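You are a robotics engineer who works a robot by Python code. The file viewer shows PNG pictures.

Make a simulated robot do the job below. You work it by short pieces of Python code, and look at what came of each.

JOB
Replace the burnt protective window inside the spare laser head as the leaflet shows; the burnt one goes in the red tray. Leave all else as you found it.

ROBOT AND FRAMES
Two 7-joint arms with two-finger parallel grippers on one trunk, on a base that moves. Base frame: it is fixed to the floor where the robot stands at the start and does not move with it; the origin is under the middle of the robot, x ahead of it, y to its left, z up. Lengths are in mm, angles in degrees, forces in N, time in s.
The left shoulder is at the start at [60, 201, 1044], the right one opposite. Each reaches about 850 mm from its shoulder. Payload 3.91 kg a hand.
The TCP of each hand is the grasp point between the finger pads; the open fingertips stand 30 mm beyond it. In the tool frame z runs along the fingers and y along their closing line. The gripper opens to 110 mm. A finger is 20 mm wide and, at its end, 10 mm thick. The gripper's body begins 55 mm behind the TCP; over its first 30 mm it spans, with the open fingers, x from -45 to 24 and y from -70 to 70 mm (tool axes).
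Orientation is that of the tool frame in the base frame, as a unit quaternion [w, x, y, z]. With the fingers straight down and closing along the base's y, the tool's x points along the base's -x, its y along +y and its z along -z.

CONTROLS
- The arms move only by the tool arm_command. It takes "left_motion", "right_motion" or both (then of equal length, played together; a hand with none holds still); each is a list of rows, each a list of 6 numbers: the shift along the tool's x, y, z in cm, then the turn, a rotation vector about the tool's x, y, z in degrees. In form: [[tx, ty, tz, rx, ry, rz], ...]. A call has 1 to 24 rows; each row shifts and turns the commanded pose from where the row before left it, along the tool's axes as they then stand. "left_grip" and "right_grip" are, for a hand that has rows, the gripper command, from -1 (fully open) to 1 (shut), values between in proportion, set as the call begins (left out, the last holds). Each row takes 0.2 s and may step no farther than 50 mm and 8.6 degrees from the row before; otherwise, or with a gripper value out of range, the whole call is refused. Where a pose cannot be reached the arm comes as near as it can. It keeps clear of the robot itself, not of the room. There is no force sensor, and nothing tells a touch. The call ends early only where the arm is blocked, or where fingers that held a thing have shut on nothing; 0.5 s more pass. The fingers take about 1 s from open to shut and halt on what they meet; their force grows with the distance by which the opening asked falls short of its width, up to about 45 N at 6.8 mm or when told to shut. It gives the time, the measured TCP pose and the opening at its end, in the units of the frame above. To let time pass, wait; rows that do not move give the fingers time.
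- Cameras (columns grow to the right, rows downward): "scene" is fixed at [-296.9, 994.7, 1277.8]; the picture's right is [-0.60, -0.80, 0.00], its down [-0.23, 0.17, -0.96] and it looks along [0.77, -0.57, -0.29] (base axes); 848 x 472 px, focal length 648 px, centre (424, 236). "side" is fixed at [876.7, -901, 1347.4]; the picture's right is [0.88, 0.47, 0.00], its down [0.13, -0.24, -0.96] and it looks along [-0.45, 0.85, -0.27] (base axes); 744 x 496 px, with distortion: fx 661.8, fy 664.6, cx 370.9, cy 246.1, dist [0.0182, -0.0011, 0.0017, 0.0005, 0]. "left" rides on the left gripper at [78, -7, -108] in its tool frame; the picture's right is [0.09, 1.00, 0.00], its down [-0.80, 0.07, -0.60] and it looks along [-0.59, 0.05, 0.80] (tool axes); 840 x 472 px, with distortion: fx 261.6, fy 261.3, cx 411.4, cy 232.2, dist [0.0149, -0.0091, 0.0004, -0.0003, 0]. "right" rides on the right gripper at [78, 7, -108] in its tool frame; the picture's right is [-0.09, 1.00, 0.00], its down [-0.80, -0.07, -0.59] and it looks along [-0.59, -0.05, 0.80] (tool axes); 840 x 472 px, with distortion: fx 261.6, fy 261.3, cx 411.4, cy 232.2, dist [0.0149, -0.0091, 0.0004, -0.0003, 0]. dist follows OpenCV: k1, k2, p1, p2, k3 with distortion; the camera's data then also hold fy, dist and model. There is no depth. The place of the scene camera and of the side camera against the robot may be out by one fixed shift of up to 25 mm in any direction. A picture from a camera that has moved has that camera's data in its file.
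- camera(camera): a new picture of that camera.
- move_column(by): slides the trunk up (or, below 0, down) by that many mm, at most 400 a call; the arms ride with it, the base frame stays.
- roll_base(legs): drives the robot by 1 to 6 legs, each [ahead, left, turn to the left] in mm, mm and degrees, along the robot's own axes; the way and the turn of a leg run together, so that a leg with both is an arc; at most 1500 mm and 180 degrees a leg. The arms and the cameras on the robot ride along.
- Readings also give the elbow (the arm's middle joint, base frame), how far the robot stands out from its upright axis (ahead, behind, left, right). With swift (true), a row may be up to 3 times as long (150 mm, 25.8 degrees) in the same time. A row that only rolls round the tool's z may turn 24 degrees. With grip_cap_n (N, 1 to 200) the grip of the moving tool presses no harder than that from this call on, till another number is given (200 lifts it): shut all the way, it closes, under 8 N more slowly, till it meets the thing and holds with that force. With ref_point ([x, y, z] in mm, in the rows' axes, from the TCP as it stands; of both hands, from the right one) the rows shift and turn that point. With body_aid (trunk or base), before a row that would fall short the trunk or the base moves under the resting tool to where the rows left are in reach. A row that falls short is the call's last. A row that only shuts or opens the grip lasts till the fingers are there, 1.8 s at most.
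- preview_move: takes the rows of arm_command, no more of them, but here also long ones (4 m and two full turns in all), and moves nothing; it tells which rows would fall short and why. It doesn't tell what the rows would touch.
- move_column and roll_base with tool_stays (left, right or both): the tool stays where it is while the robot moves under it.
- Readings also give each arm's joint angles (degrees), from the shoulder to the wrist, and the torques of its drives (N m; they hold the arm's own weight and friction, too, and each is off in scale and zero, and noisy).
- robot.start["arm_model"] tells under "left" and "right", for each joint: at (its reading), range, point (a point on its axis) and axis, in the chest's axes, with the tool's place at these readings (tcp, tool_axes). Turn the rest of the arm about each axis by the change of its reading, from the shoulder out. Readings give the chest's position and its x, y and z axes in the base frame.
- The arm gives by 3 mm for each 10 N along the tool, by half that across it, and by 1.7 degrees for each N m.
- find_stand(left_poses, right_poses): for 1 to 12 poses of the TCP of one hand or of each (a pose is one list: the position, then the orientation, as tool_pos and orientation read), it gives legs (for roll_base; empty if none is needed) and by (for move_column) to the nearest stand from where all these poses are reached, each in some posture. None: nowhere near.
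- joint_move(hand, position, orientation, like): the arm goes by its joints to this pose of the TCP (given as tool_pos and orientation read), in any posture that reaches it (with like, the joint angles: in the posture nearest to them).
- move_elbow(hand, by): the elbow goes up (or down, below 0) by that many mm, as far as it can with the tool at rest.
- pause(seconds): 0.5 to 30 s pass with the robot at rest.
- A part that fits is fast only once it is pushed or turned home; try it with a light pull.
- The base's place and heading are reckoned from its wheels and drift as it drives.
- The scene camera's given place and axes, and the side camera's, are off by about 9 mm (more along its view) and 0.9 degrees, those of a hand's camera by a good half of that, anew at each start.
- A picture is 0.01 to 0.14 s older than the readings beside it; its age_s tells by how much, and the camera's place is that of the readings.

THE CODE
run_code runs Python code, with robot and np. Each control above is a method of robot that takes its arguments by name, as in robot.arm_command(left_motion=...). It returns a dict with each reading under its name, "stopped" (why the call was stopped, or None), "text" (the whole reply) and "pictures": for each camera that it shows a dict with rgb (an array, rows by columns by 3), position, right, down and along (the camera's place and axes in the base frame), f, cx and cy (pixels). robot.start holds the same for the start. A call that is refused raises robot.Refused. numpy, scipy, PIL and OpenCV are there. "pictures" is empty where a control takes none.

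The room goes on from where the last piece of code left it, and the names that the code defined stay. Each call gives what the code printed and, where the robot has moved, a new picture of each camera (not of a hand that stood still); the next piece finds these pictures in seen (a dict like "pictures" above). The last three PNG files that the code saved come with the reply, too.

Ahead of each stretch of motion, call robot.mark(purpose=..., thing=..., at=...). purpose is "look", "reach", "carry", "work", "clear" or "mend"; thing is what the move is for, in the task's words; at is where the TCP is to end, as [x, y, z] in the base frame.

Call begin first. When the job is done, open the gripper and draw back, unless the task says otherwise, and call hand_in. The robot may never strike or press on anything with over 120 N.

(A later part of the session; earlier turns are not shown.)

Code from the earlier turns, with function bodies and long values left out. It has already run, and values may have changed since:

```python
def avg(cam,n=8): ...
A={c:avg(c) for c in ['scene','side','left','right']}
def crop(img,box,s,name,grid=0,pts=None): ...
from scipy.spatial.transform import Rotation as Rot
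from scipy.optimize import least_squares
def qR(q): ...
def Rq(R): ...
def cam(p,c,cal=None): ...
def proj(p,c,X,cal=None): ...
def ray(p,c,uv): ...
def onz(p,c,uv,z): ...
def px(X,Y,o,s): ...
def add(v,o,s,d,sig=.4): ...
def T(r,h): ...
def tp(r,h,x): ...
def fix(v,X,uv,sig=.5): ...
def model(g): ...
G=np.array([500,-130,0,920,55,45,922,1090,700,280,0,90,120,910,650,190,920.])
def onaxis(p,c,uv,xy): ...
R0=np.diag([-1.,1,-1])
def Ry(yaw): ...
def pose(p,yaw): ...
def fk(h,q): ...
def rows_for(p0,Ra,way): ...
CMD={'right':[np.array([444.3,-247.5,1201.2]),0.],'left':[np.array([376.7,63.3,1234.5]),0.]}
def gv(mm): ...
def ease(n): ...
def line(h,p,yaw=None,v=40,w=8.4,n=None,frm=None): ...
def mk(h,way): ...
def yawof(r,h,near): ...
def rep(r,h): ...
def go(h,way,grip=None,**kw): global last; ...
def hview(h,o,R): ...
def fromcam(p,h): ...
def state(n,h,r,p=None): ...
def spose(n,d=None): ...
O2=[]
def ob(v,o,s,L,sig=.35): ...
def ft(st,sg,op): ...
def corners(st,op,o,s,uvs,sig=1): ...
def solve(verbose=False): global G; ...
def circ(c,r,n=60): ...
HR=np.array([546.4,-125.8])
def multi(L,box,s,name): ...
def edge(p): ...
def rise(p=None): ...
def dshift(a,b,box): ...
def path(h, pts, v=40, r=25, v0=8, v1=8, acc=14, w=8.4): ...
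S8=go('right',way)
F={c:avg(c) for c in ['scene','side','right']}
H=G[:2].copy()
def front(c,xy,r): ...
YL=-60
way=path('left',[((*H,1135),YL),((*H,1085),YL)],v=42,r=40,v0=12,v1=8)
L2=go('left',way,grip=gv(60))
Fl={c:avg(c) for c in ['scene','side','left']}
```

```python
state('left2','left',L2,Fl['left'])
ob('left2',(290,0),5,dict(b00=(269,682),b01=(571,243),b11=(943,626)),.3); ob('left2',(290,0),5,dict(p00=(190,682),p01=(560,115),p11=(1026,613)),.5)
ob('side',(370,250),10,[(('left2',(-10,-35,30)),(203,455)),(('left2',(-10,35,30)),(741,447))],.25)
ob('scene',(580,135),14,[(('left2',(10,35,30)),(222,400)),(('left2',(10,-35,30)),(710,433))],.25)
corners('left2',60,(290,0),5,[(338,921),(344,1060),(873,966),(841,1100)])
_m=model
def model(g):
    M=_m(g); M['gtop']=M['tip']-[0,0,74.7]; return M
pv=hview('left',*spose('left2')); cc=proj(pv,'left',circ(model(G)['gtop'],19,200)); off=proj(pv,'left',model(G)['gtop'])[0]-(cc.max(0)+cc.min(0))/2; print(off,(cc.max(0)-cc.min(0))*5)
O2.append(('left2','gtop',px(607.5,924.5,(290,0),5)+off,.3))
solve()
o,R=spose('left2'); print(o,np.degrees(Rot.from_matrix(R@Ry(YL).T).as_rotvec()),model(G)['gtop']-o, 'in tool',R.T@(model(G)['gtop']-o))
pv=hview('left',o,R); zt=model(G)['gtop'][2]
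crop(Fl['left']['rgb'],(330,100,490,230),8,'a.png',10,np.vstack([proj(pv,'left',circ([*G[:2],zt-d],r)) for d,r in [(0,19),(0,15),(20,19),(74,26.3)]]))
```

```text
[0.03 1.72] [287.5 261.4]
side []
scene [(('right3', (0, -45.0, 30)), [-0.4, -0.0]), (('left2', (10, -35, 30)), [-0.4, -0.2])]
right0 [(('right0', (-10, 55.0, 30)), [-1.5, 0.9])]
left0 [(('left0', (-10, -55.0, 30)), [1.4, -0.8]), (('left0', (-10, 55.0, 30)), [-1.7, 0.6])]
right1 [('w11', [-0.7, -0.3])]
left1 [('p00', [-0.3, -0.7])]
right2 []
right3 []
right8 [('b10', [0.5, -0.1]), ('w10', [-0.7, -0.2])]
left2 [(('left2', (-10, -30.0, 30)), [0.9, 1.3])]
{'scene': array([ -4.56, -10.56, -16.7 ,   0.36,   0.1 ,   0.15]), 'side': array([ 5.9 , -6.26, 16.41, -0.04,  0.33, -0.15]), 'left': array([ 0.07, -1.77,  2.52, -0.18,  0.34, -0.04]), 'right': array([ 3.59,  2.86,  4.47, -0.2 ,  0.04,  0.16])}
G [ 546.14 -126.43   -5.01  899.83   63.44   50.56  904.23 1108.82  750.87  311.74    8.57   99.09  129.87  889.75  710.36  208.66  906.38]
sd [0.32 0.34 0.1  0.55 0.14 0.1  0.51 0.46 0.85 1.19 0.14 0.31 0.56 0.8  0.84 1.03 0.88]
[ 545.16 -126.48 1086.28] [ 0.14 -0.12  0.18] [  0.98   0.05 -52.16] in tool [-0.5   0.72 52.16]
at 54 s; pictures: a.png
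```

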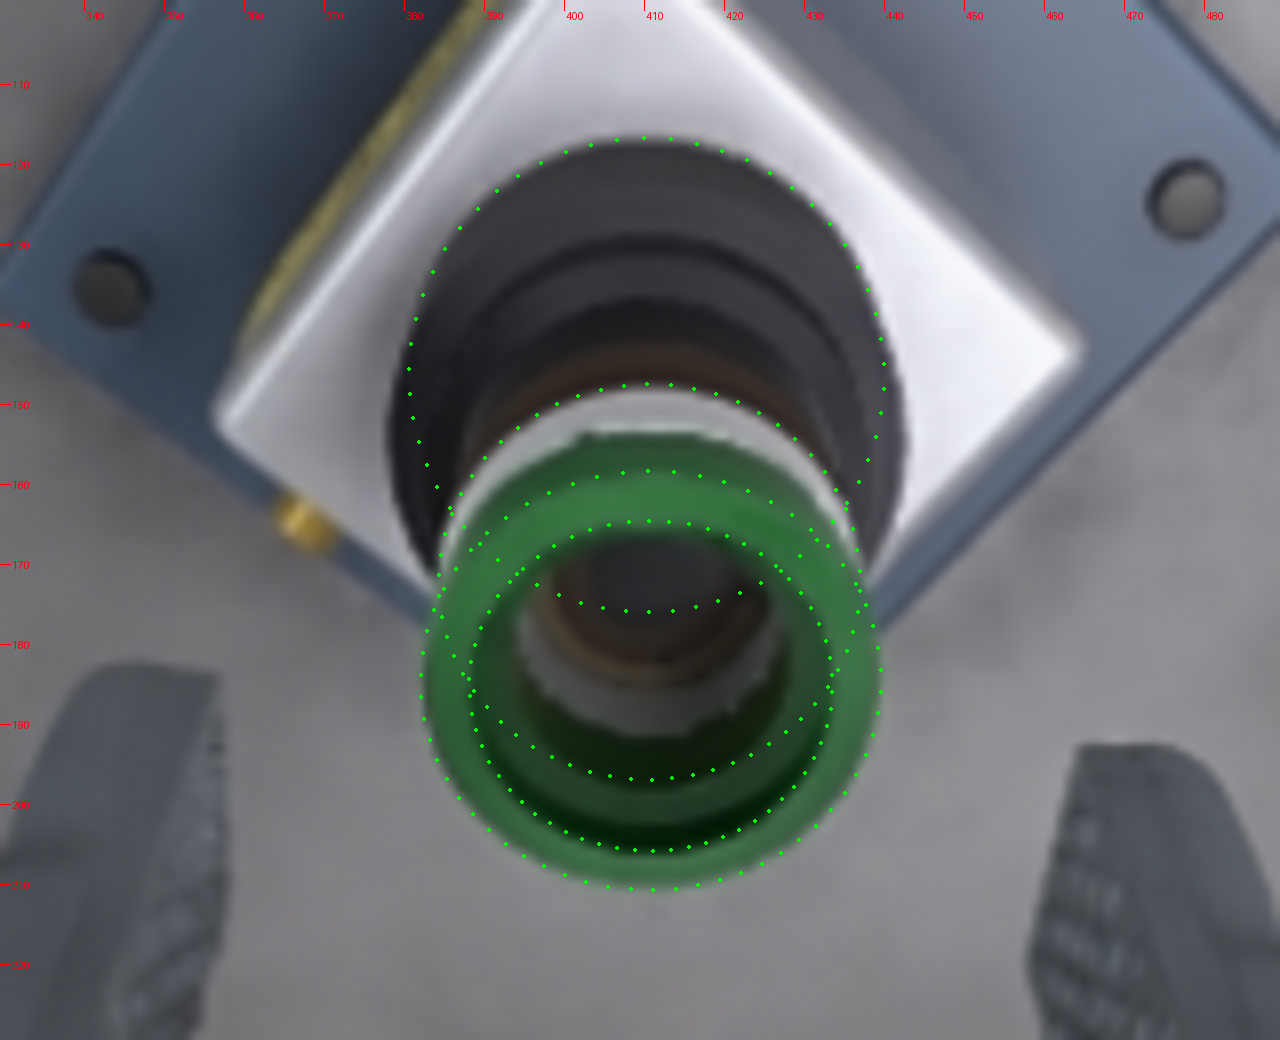

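```python
H=G[:2].copy(); HL=np.array([546.7,-126.5])
robot.mark(purpose='reach',thing='white and green rings',at=[546,-126.5,1046.5])
L3=go('left',line('left',(*HL,1045.2),v=18))
Gl={c:avg(c) for c in ['scene','side','left']}
crop(Gl['left']['rgb'],(290,0,540,260),5,'a.png',10)
crop(Gl['side']['rgb'],(370,270,465,370),10,'b.png',10)
crop(Gl['scene']['rgb'],(580,145,650,215),14,'c.png',10)
```

```text
left t 54.9 stop None pos [545.4, -126.5, 1044.4] err [-1.3  0.  -0.8] yaw -60.0 rot err [ 0.1  -0.06  0.16] open 59.8 
   q [-38.8, 53.0, 8.1, 60.3, -21.0, 82.2, -9.7] tau [-5.07, -16.78, 2.14, -5.52, 0.0, -0.04, 0.06]
at 55 s; pictures: scene, left, side, a.png, b.png, c.png
```

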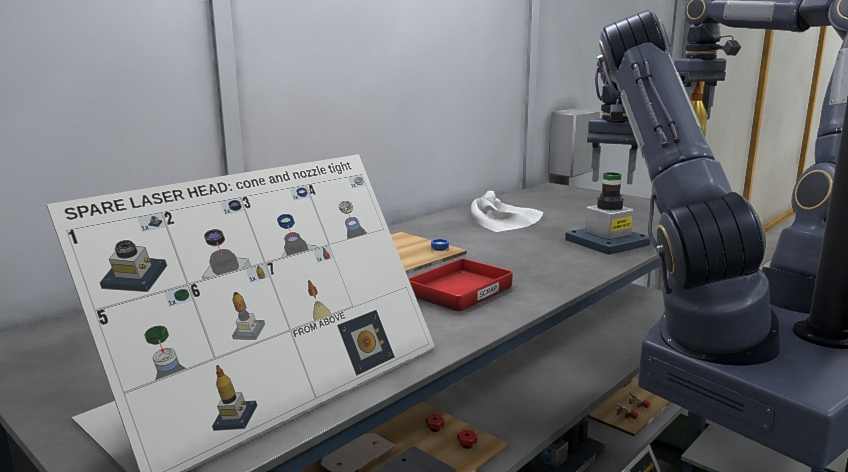

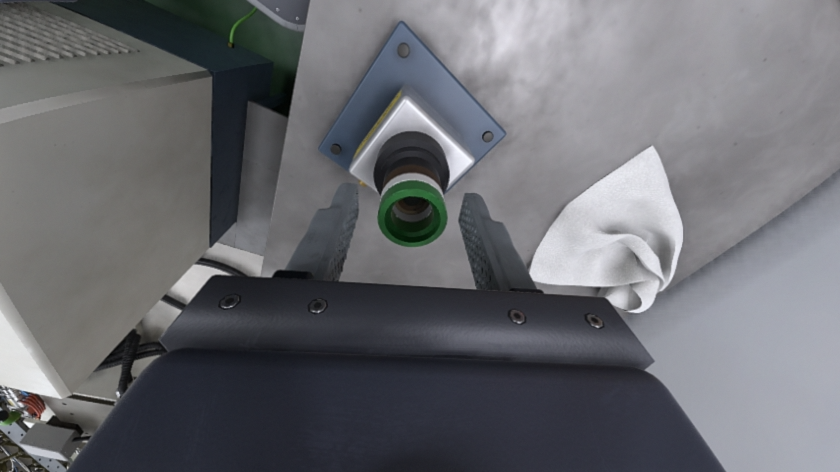

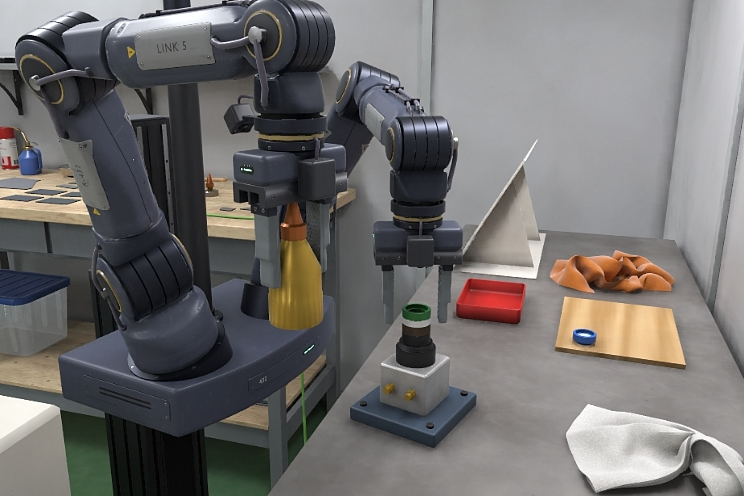

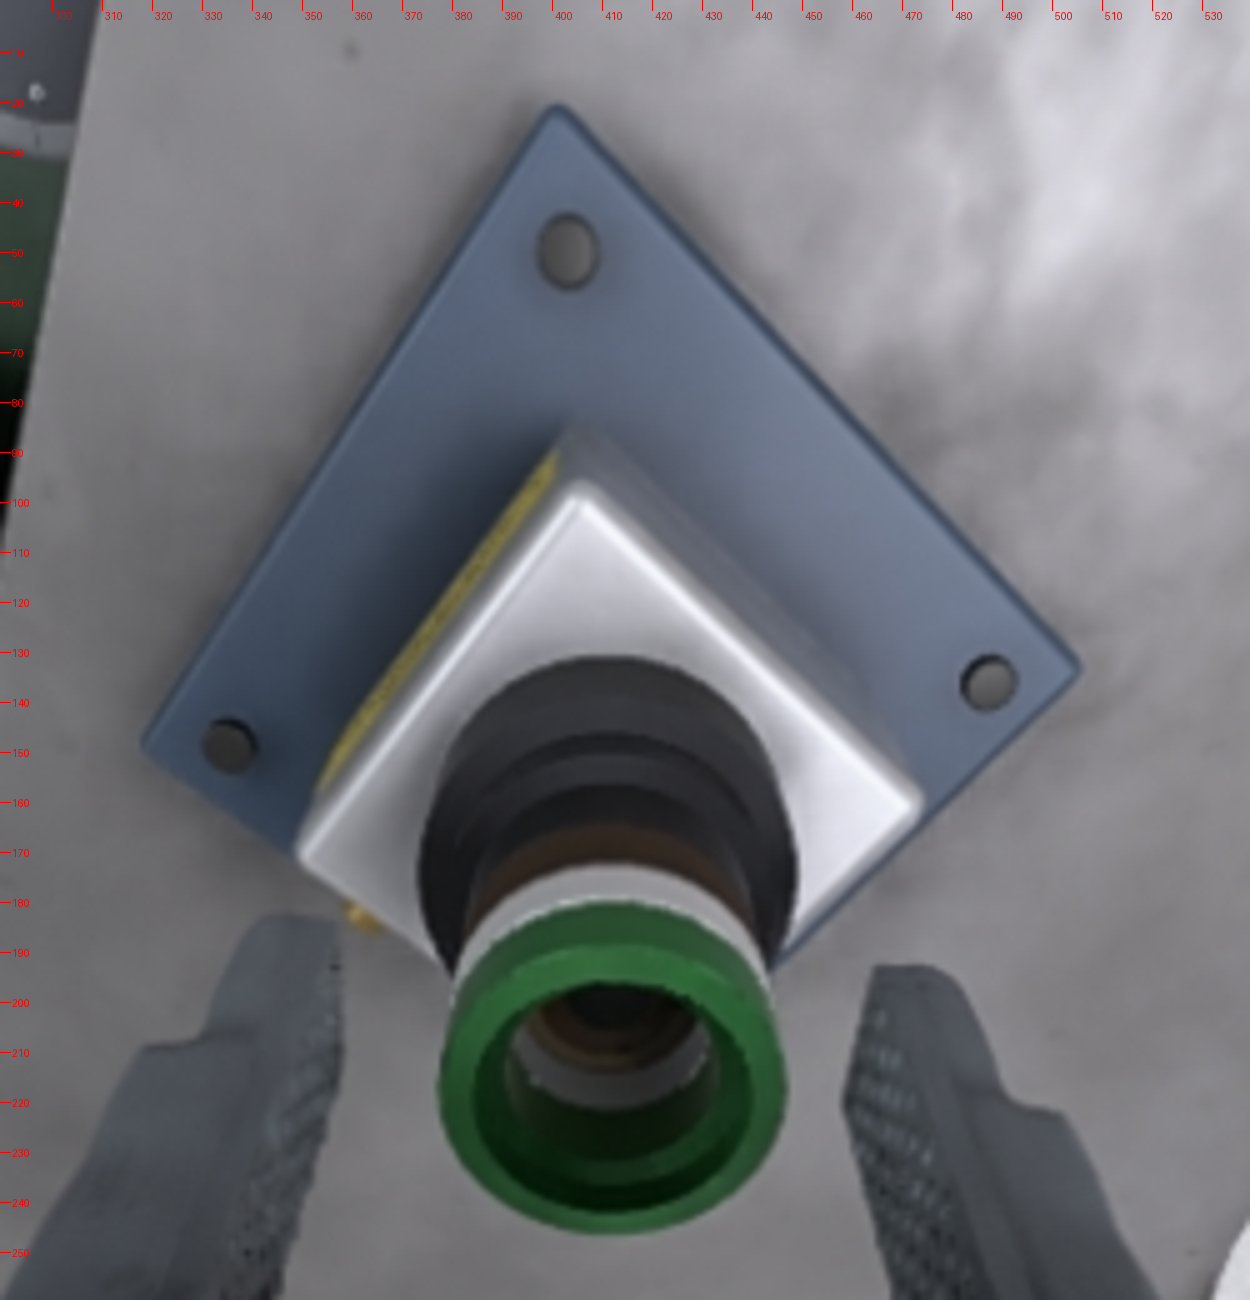

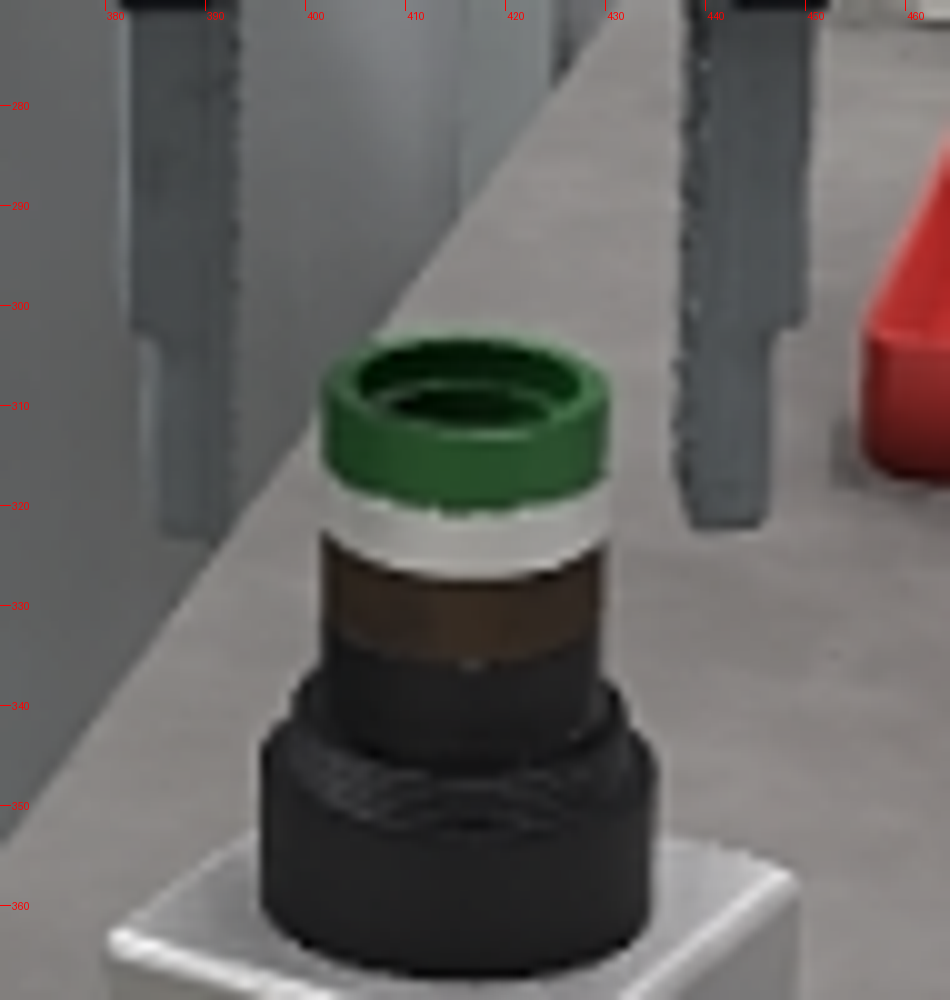

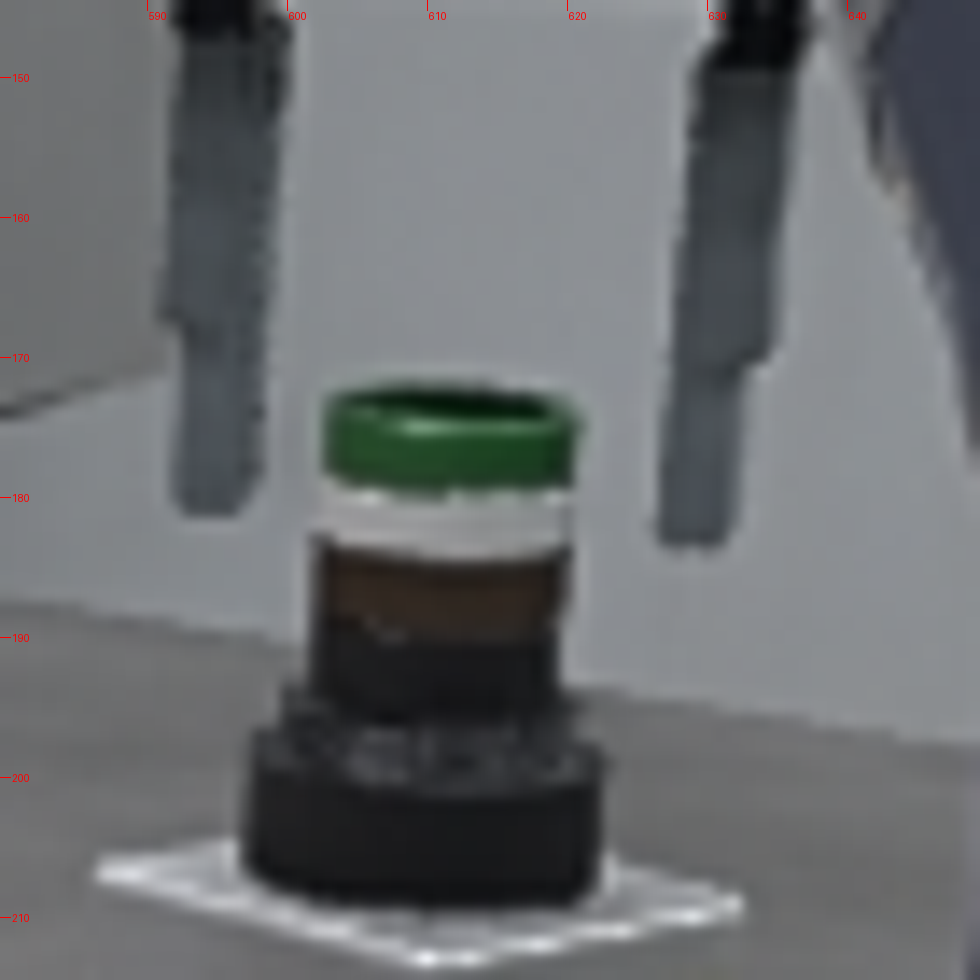

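```python
from scipy.ndimage import map_coordinates,gaussian_filter
state('left3','left',L3,Gl['left'])
ob('left3',(290,0),5,dict(b00=(229,748),b01=(569,253),b11=(991,685)),.3); ob('left3',(290,0),5,dict(p00=(138,745),p01=(556,103),p11=(1084,669)),.5)
ob('side',(370,270),10,[(('left3',(-10,-35,30)),(191,541)),(('left3',(-10,35,30)),(726,530))],.25)
ob('scene',(580,145),14,[(('left3',(10,35,30)),(207,518)),(('left3',(10,-35,30)),(692,549))],.25)
pv=hview('left',*spose('left3')); cc=proj(pv,'left',circ(model(G)['gtop'],19,200)); off=proj(pv,'left',model(G)['gtop'])[0]-(cc.max(0)+cc.min(0))/2
O2.append(('left3','gtop',px(613,1089.5,(290,0),5)+off,.3))
solve(); H=G[:2].copy(); ZT=model(G)['gtop'][2]
o,R=spose('left3'); print(o,model(G)['gtop']-o, 'in tool',R.T@(model(G)['gtop']-o))
def arc(c,r,a0,a1,n=24):
    a=np.radians(np.linspace(a0,a1,n)); return np.array(c)+r*np.stack([np.cos(a),np.sin(a),0*a],1),np.stack([-np.sin(a),np.cos(a),0*a],1)
def seg(a,b,t0=.1,t1=.9,n=16):
    t=np.linspace(t0,t1,n)[:,None]; return a+(b-a)*t,np.tile((b-a)/np.linalg.norm(b-a),(n,1))
def findedges(img,uv,nrm,rad):
    s=np.arange(-rad-.5,rad+.51,.1); out=[];wt=[]
    for p,n in zip(uv,nrm):
        q=p+s[:,None]*n; v=np.stack([map_coordinates(img[k],[q[:,1],q[:,0]],order=3,prefilter=False,mode='nearest') for k in range(3)],1)
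        g=np.linalg.norm(v[10:]-v[:-10],axis=1); i=np.argmax(g); out.append(p+s[5:-5][i]*n); wt.append(0 if i in(0,len(g)-1) else min(1,g[i]/15))
    return np.array(out),np.array(wt)
def meanpose(r,p,h):
    (o1,R1),(o2,R2)=T(r,h),fromcam(p,h); return (o1+o2)/2,Rot.from_matrix([R1,R2]).mean().as_matrix()
def locate(p,h,o,R,feats,sp=(3,3,3),sr=.08,rads=(3,1.5,1.2),name=None,box=(290,0,540,260),s=5):
    X=np.vstack([f[0] for f in feats]);Tn=np.vstack([f[1] for f in feats]); img=[p['rgb'][:,:,k].astype(float) for k in range(3)]
    P=lambda d:(o+d[:3],Rot.from_rotvec(np.radians(d[3:])).as_matrix()@R); pr=lambda d,Y:proj(hview(h,*P(d)),h,Y); d=np.zeros(6)
    for rad in rads:
        uv=pr(d,X); t=pr(d,X+.1*Tn)-uv; t/=np.linalg.norm(t,axis=1)[:,None]; n=np.stack([-t[:,1],t[:,0]],1)
        e,w=findedges(img,uv,n,rad)
        so=least_squares(lambda d:np.r_[w*((pr(d,X)-e)*n).sum(1)/.5,d[:3]/sp,d[3:]/sr],d,loss='cauchy',f_scale=1.5); d=so.x
    rms=np.median(np.abs(((pr(d,X)-e)*n).sum(1))[w>.3])
    if name: crop(p['rgb'],box,s,name,10,pr(d,X))
    return (*P(d),rms)
def headfeats(yaw,ztop=None):
    M=model(G); a=yaw+180
    f=[arc([*H,ZT-74.1],26.3,a-60,a+60,40)]
    f+=[arc(M[b],5.0,0,345,16) for b in ('b00','b01','b11')]
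    f+=[seg(M['p00'],M['p10'],.04,.3,10),seg(M['p11'],M['p10'],.04,.35,10)]
    if ztop: f+=[arc([*H,ztop],19,a+100,a+260,30),arc([*H,ztop],15,0,350,30)]
    return f
o,R,rms=locate(Gl['left'],'left',*meanpose(L3,Gl['left'],'left'),headfeats(YL,ZT),name='a.png'); print(o,rms,R.T@(np.r_[H,ZT]-o))
o,R,rms=locate(Gl['left'],'left',*meanpose(L3,Gl['left'],'left'),headfeats(YL)); print(o,rms,R.T@(np.r_[H,ZT]-o))
o,R,rms=locate(Fl['left'],'left',*meanpose(L2,Fl['left'],'left'),headfeats(YL,ZT)); print(o,rms,R.T@(np.r_[H,ZT]-o),spose('left2')[0])
```

```text
side [(('left3', (-10, -35, 30)), [0.6, -0.1])]
scene [(('right3', (0, -45.0, 30)), [-0.3, -0.1]), (('left2', (10, -35, 30)), [-0.3, -0.2]), (('left3', (10, -35, 30)), [-0.5, 0.3])]
right0 [(('right0', (-10, 55.0, 30)), [-1.5, 0.9])]
left0 [(('left0', (-10, 55.0, 30)), [-1.8, 0.6])]
right1 [('w11', [-0.7, -0.3])]
left1 [('p00', [-0.3, -0.7])]
right2 []
right3 []
right8 [('b10', [0.5, -0.1]), ('w10', [-0.7, -0.3])]
left2 [(('left2', (-10, -30.0, 30)), [0.8, 1.3]), (('left2', (-10, 30.0, 30)), [-1.3, 0.6])]
left3 [('p00', [0.7, 0.4])]
{'scene': array([ -4.52, -11.22, -17.4 ,   0.32,   0.08,   0.16]), 'side': array([ 6.24, -5.96, 15.73, -0.03,  0.32, -0.14]), 'left': array([ 0.03, -1.65,  2.47, -0.15,  0.38, -0.01]), 'right': array([ 3.6 ,  2.84,  4.42, -0.2 ,  0.04,  0.16])}
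G [ 546.28 -126.3    -5.02  899.39   63.51   50.6   903.82 1108.39  751.16  312.14    8.58   99.17  129.95  889.35  710.63  208.98  906.01]
sd [0.3  0.3  0.1  0.51 0.13 0.09 0.47 0.43 0.82 1.14 0.14 0.31 0.56 0.77 0.81 0.99 0.85]
[ 544.77 -126.46 1046.19] [  1.51   0.16 -12.49] in tool [-0.64  1.35 12.49]
[ 544.91 -126.59 1046.15] 0.3031296864449776 [-0.46  1.31 12.45]
[ 545.3  -127.04 1045.47] 0.18628783130070223 [ 0.07  1.2  11.78]
[ 545.29 -126.5  1085.71] 0.20258944376036042 [-0.39  0.83 52.02] [ 545.25 -126.37 1085.98]
at 55 s; pictures: a.png
```

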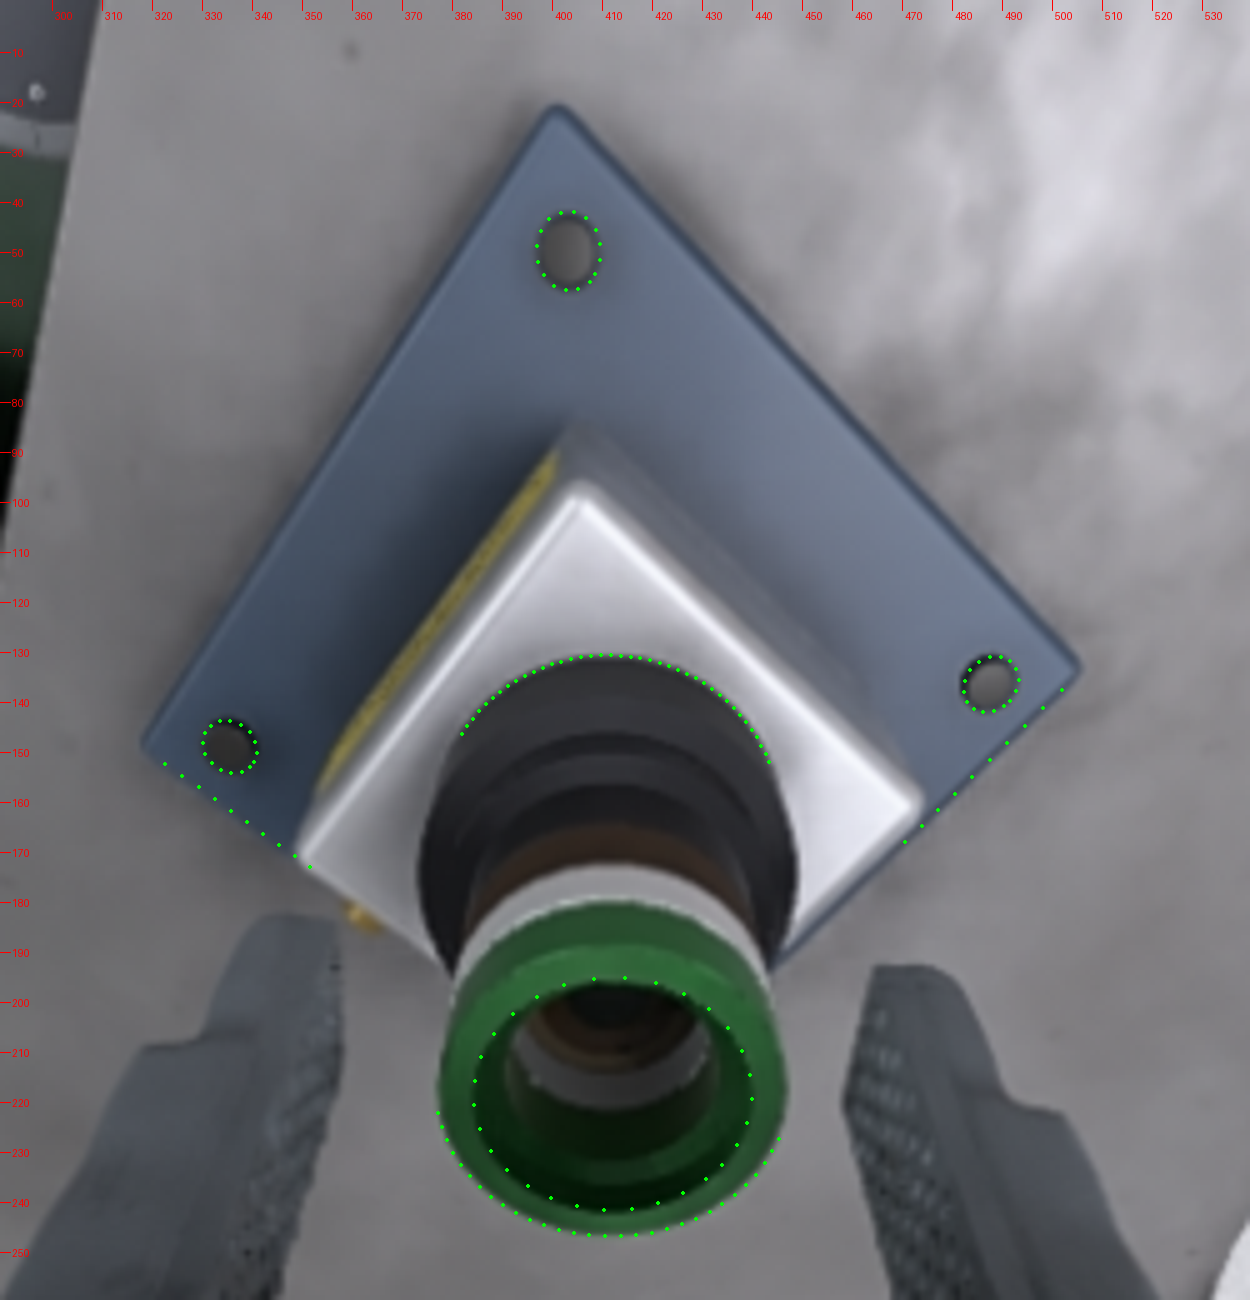

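```python
HL=HL+[1.3,.4]
robot.mark(purpose='reach',thing='white and green rings',at=[546.3,-126.3,1046])
L4=go('left',[(np.array([*HL,1045.2]),YL)]*4,grip=1,grip_cap_n=25)
Hl={c:avg(c) for c in ['side','left']}
o,R,rms=locate(Hl['left'],'left',*meanpose(L4,Hl['left'],'left'),headfeats(YL)); print(o,rms,R.T@(np.r_[H,ZT]-o))
assert 34<L4['left_opening']<41
robot.mark(purpose='carry',thing='white and green rings',at=[546.3,-126.3,1066])
L5=go('left',line('left',(*HL,1066),v=8))
Il={c:avg(c) for c in ['side','left']}
multi([Gl['left'],Hl['left'],Il['left']],(350,120,475,260),4,'a.png'); multi([Hl['side'],Il['side']],(380,270,455,370),10,'b.png')
```

```text
left t 56.4 stop None pos [546.5, -125.3, 1045.2] err [-1.5  0.8  0. ] yaw -60 rot err [ 0.26 -0.02  0.25] open 37.7 
   q [-38.7, 53.1, 8.1, 60.0, -21.0, 82.5, -9.8] tau [-4.93, -16.13, 2.08, -5.61, 0.1, 0.03, 0.0]
[ 545.91 -126.66 1045.08] 0.14560749305219206 [ 0.08  0.47 11.39]
left t 57.4 stop None pos [547.4, -123.3, 1066.4] err [-0.6  2.8  0.4] yaw -60.0 rot err [0.41 0.03 0.25] open 37.4 
   q [-39.3, 52.5, 8.2, 57.2, -20.7, 85.8, -10.4] tau [-5.51, -16.21, 2.07, -5.89, 0.04, 0.07, -0.01]
at 57 s; pictures: scene, left, side, a.png, b.png
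```

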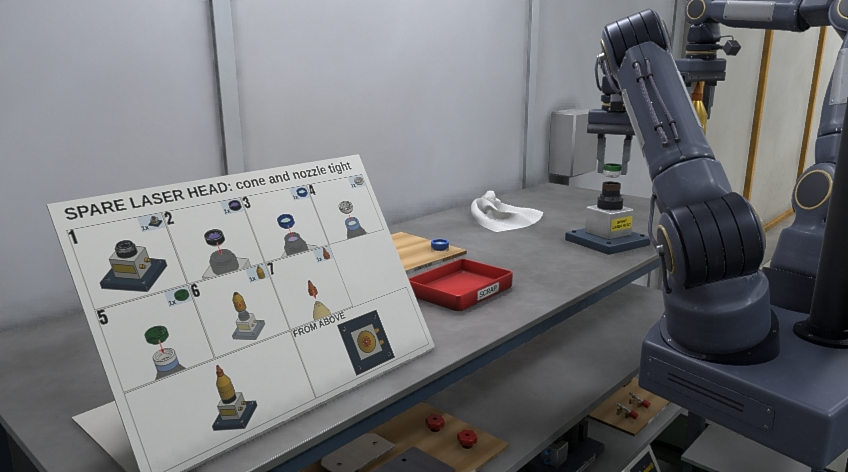

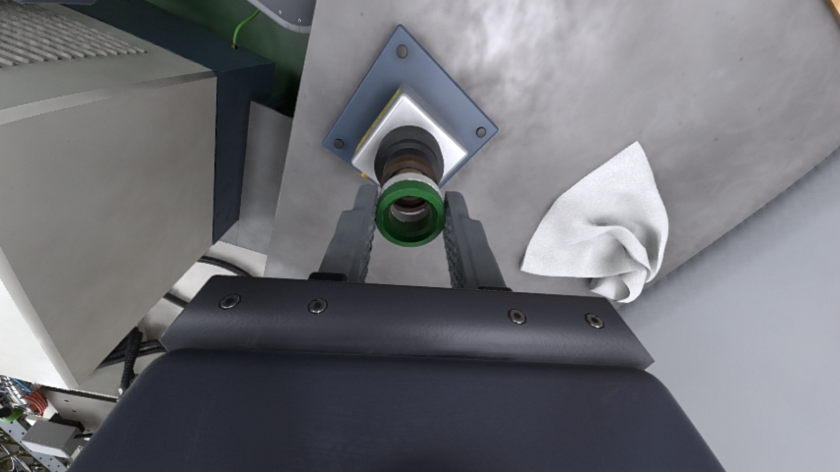

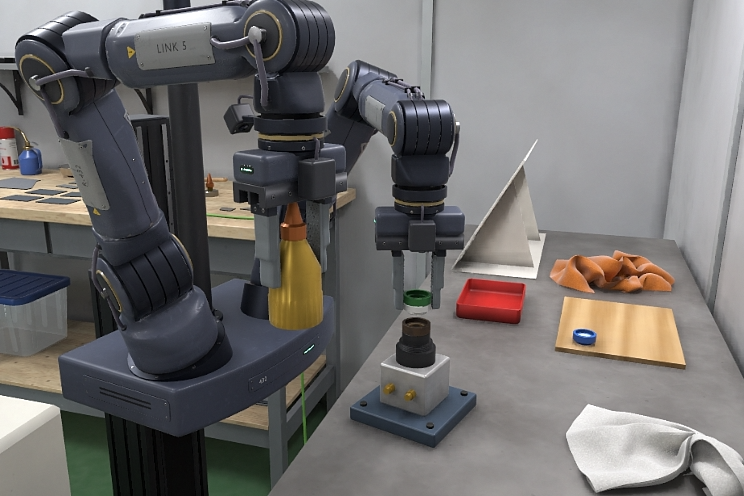

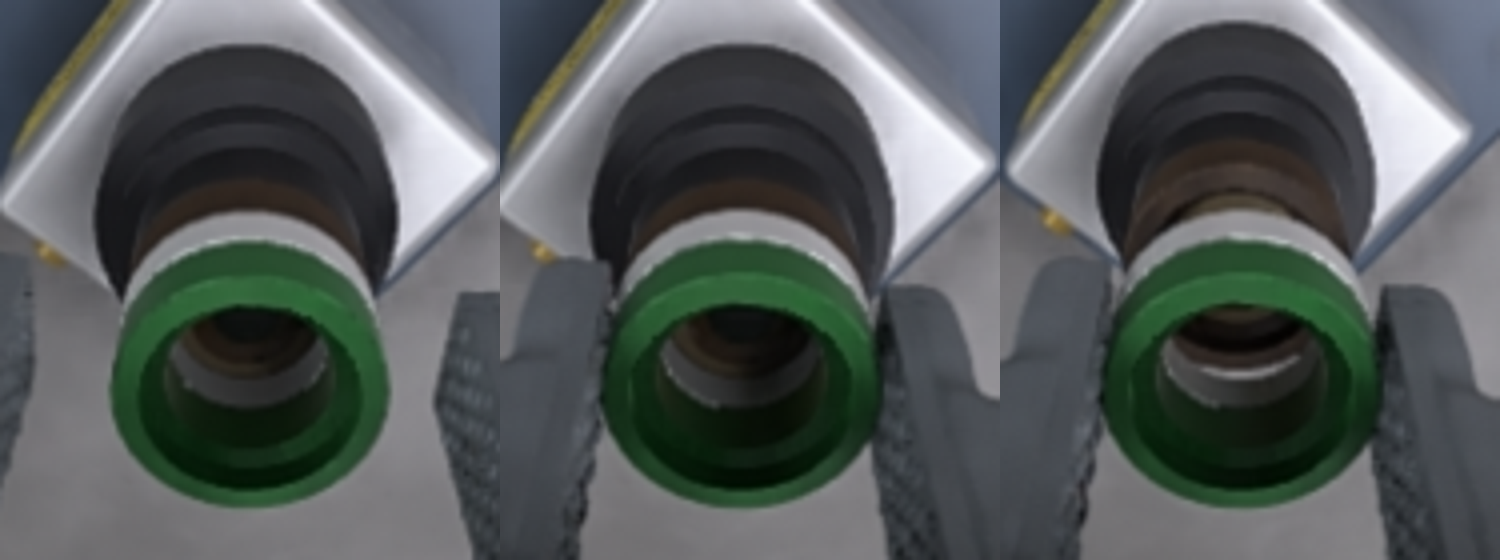

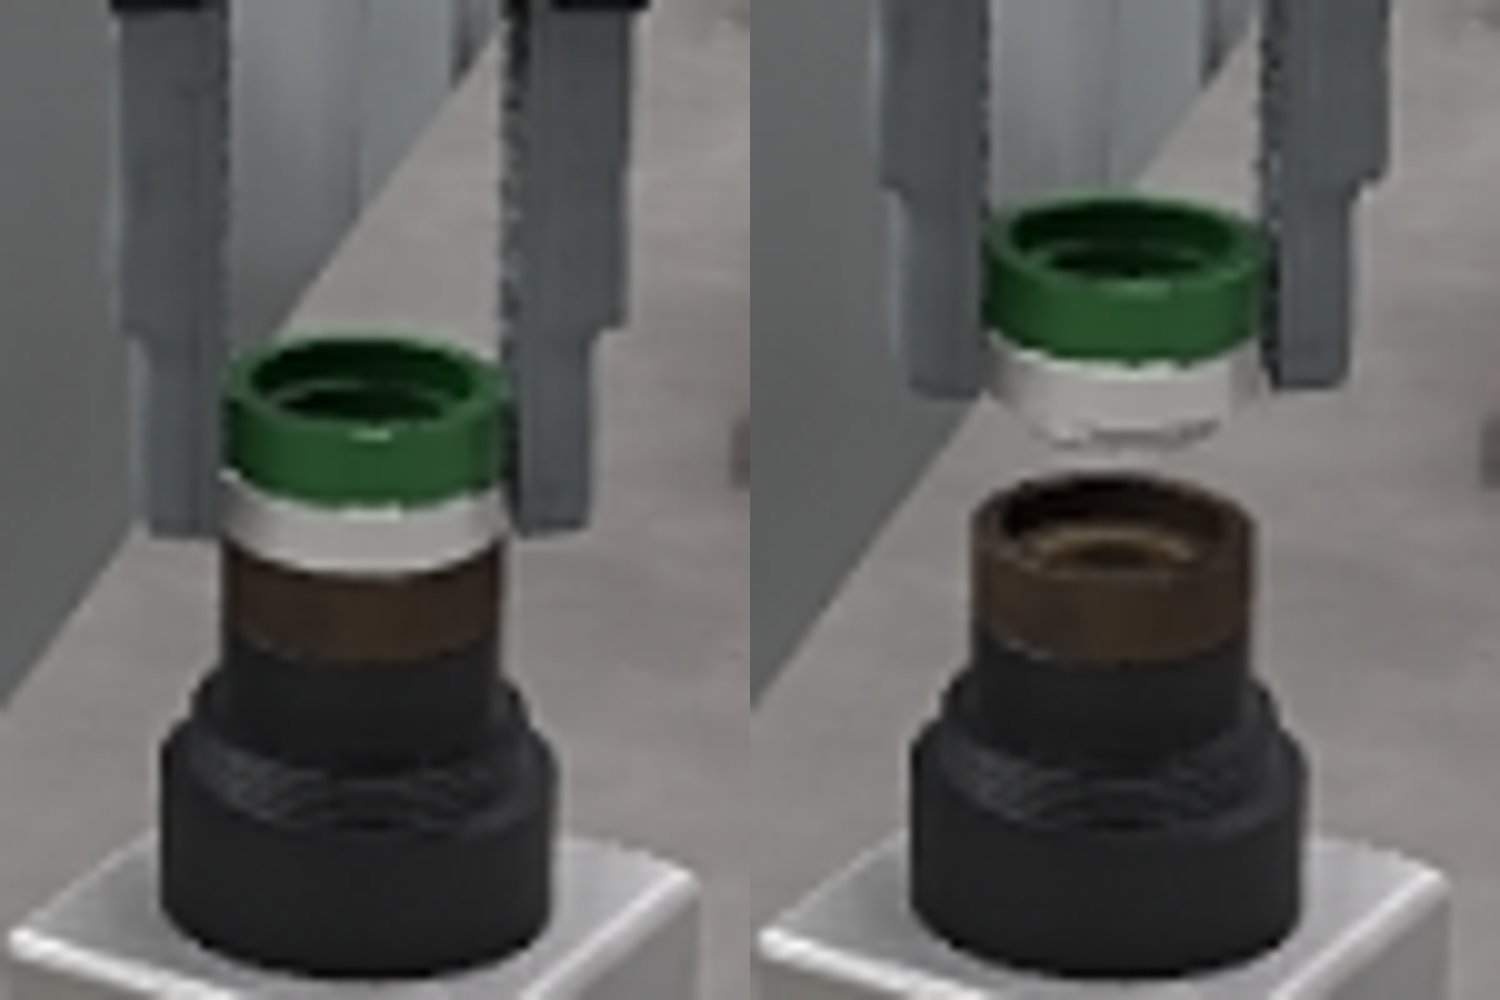

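```python
PK=np.array([686.,285.])
robot.mark(purpose='carry',thing='white and green rings',at=[686,285,926])
way=path('left',[((560,-90,1078),YL),((*PK,985),YL),((*PK,934),YL)],v=45,r=[30,45],v0=10,acc=14,v1=7); print(len(way))
L6=go('left',way)
Jl={c:avg(c) for c in ['side','left']}
crop(Jl['left']['rgb'],(300,120,560,300),5,'a.png',10); crop(Jl['side']['rgb'],(545,280,625,355),14,'b.png',10)
```

```text
14
left t 61.2 stop None pos [686.5, 285.1, 934.8] err [0.5 0.1 0.8] yaw -60.0 rot err [ 0.26 -0.02  0.25] open 37.4 
   q [5.8, 49.1, 2.0, 59.8, -23.1, 70.8, -56.7] tau [-7.35, -17.27, 2.29, -5.49, -0.01, 0.07, 0.09]
at 61 s; pictures: scene, left, side, a.png, b.png
```

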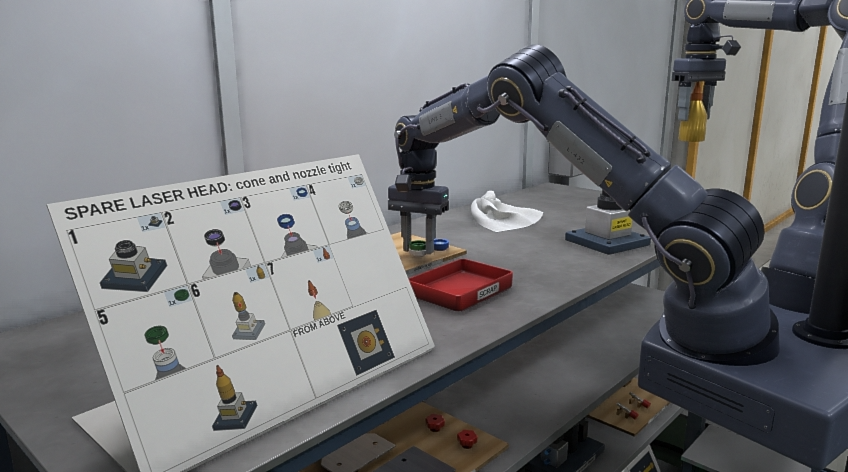

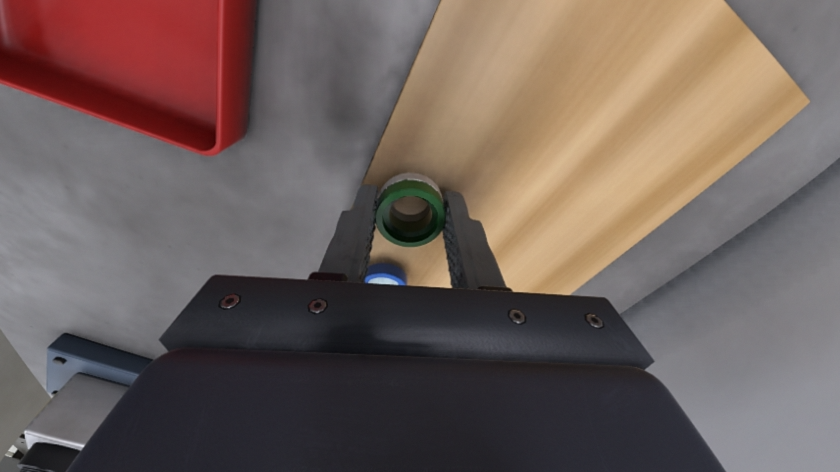

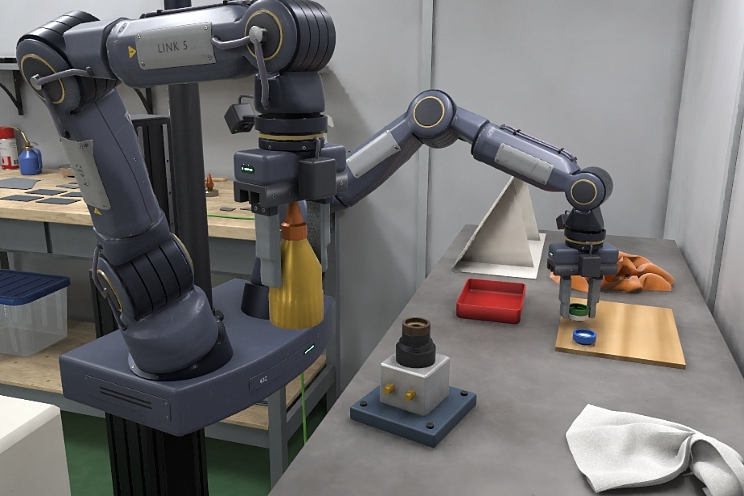

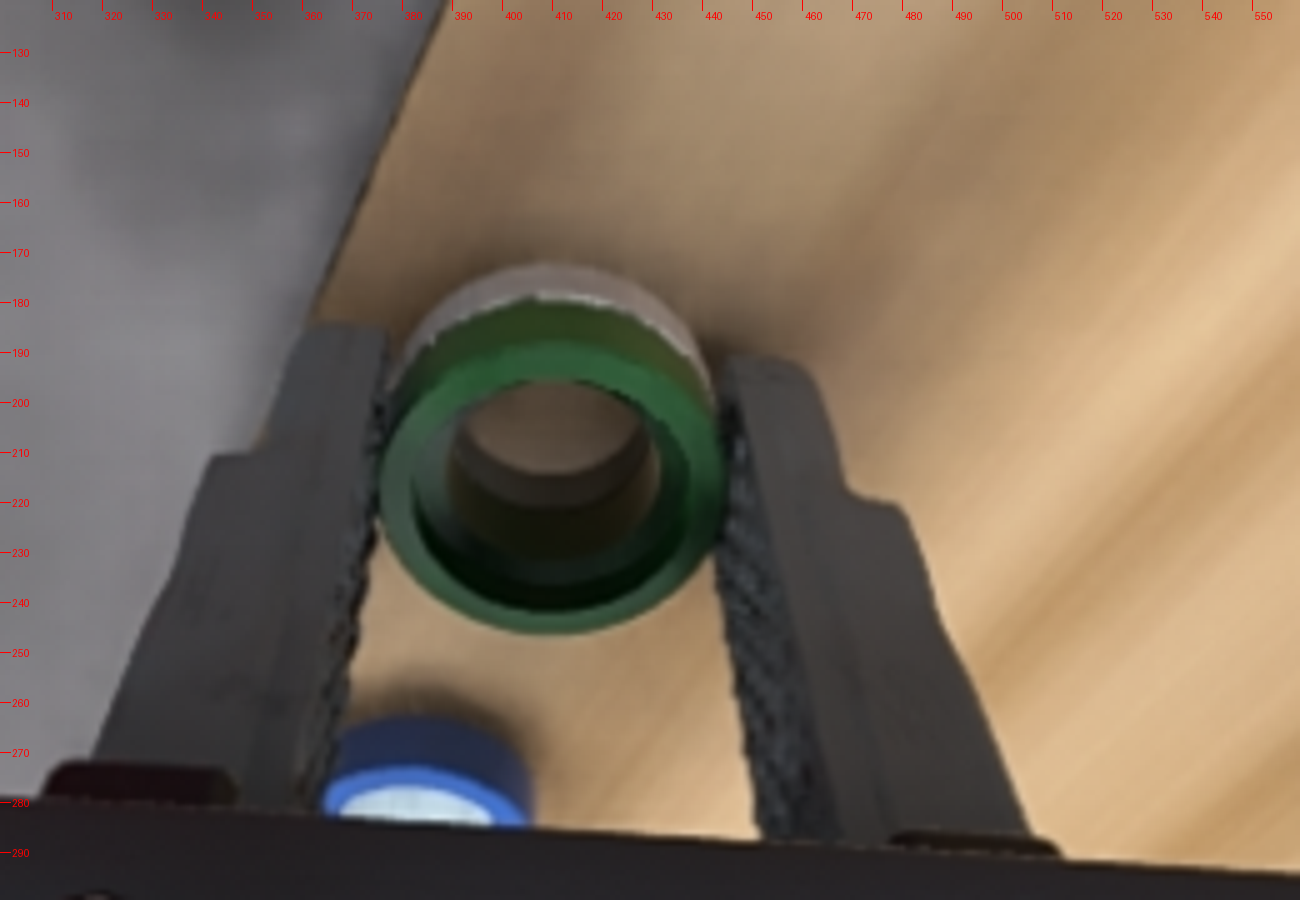

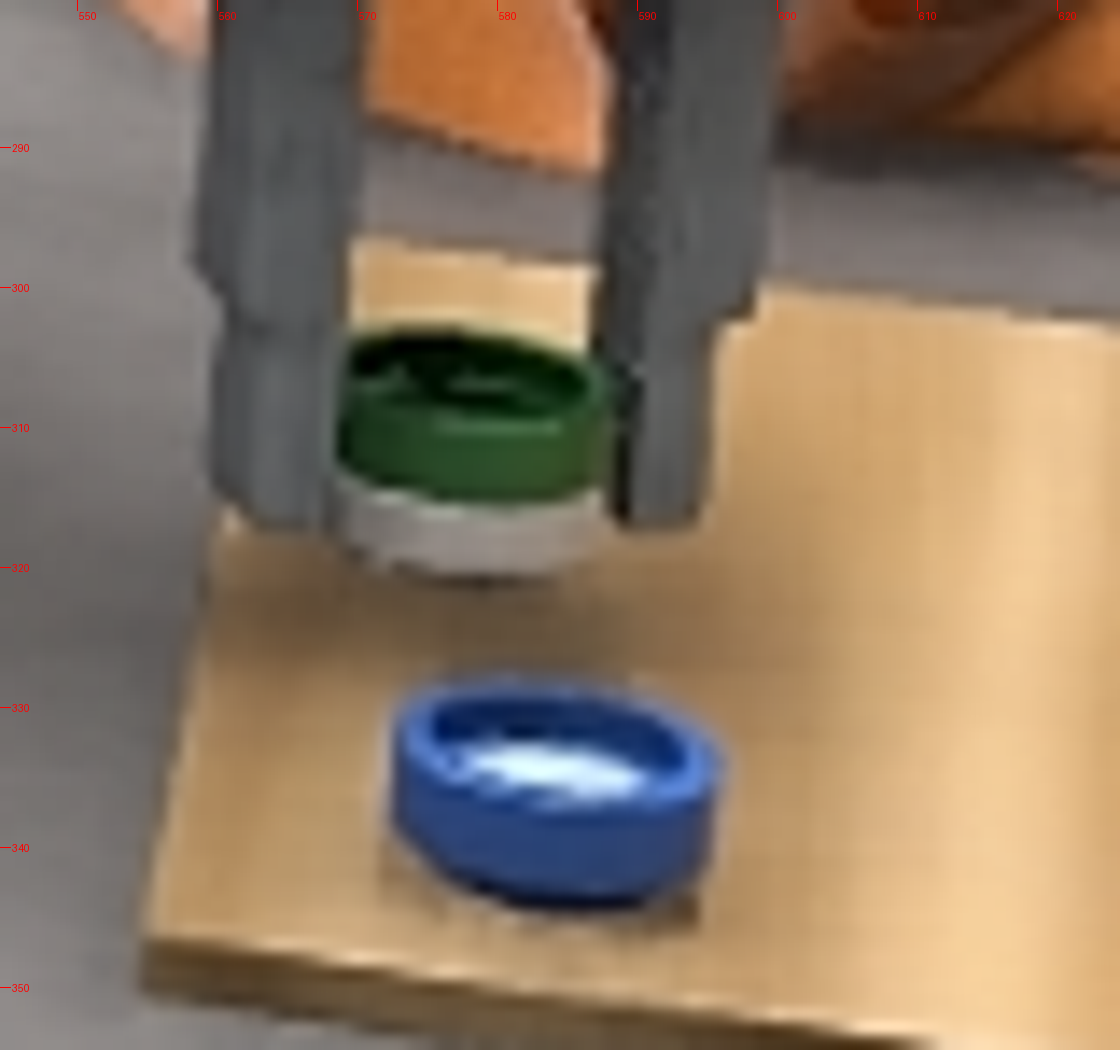

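```python
robot.mark(purpose='carry',thing='white and green rings',at=[686,285,925.5])
L7=go('left',line('left',(*PK,924.5),v=4))
Kl={c:avg(c) for c in ['side','left']}
def held(p,h,z0,x0=0,y0=0,name=None,r=(18.8,14.7),sz=3):
    # ring top centre in the tool frame
    c=np.array([-x0,y0,-z0]); f=[arc(c,r[0],-60,60,30),arc(c,r[0],135,225,24),arc(c,r[1],0,350,48)]
    o,R,rms=locate(p,h,np.zeros(3),R0,f,sp=(3,3,sz),sr=.001,name=name,box=(350,150,475,275),s=8); return R.T@(c-o),round(rms,2)
print([held(p['left'],'left',12,0,y) for p,y in ((Gl,1.3),(Hl,0),(Il,0),(Jl,0),(Kl,0))])
print('sunk',dshift(Jl['side']['rgb'],np.roll(Kl['side']['rgb'],-5,0),(555,240,610,280))+5, proj(A['side'],'side',[[686,285,1000],[686,285,990]]))
multi([Jl['side'],Kl['side']],(550,285,610,350),13,'b.png')
```

```text
left t 62.3 stop None pos [686.0, 286.4, 925.4] err [0.  1.4 0.9] yaw -60.0 rot err [ 0.26 -0.02  0.25] open 37.4 
   q [6.1, 49.6, 1.9, 60.7, -23.2, 69.5, -56.5] tau [-6.84, -16.59, 2.0, -5.14, -0.01, -0.11, 0.0]
[(array([ 0.11,  1.26, 11.41]), np.float64(0.4)), (array([ 0.59,  0.11, 10.81]), np.float64(0.29)), (array([ 0.59,  0.12, 10.82]), np.float64(0.22)), (array([ 0.21,  0.12, 11.19]), np.float64(0.39)), (array([ 0.26,  0.13, 11.13]), np.float64(0.39))]
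sunk 5.449999999999981 [[582.43 265.78]
 [581.93 271.18]]
at 62 s; pictures: scene, left, side, b.png
```

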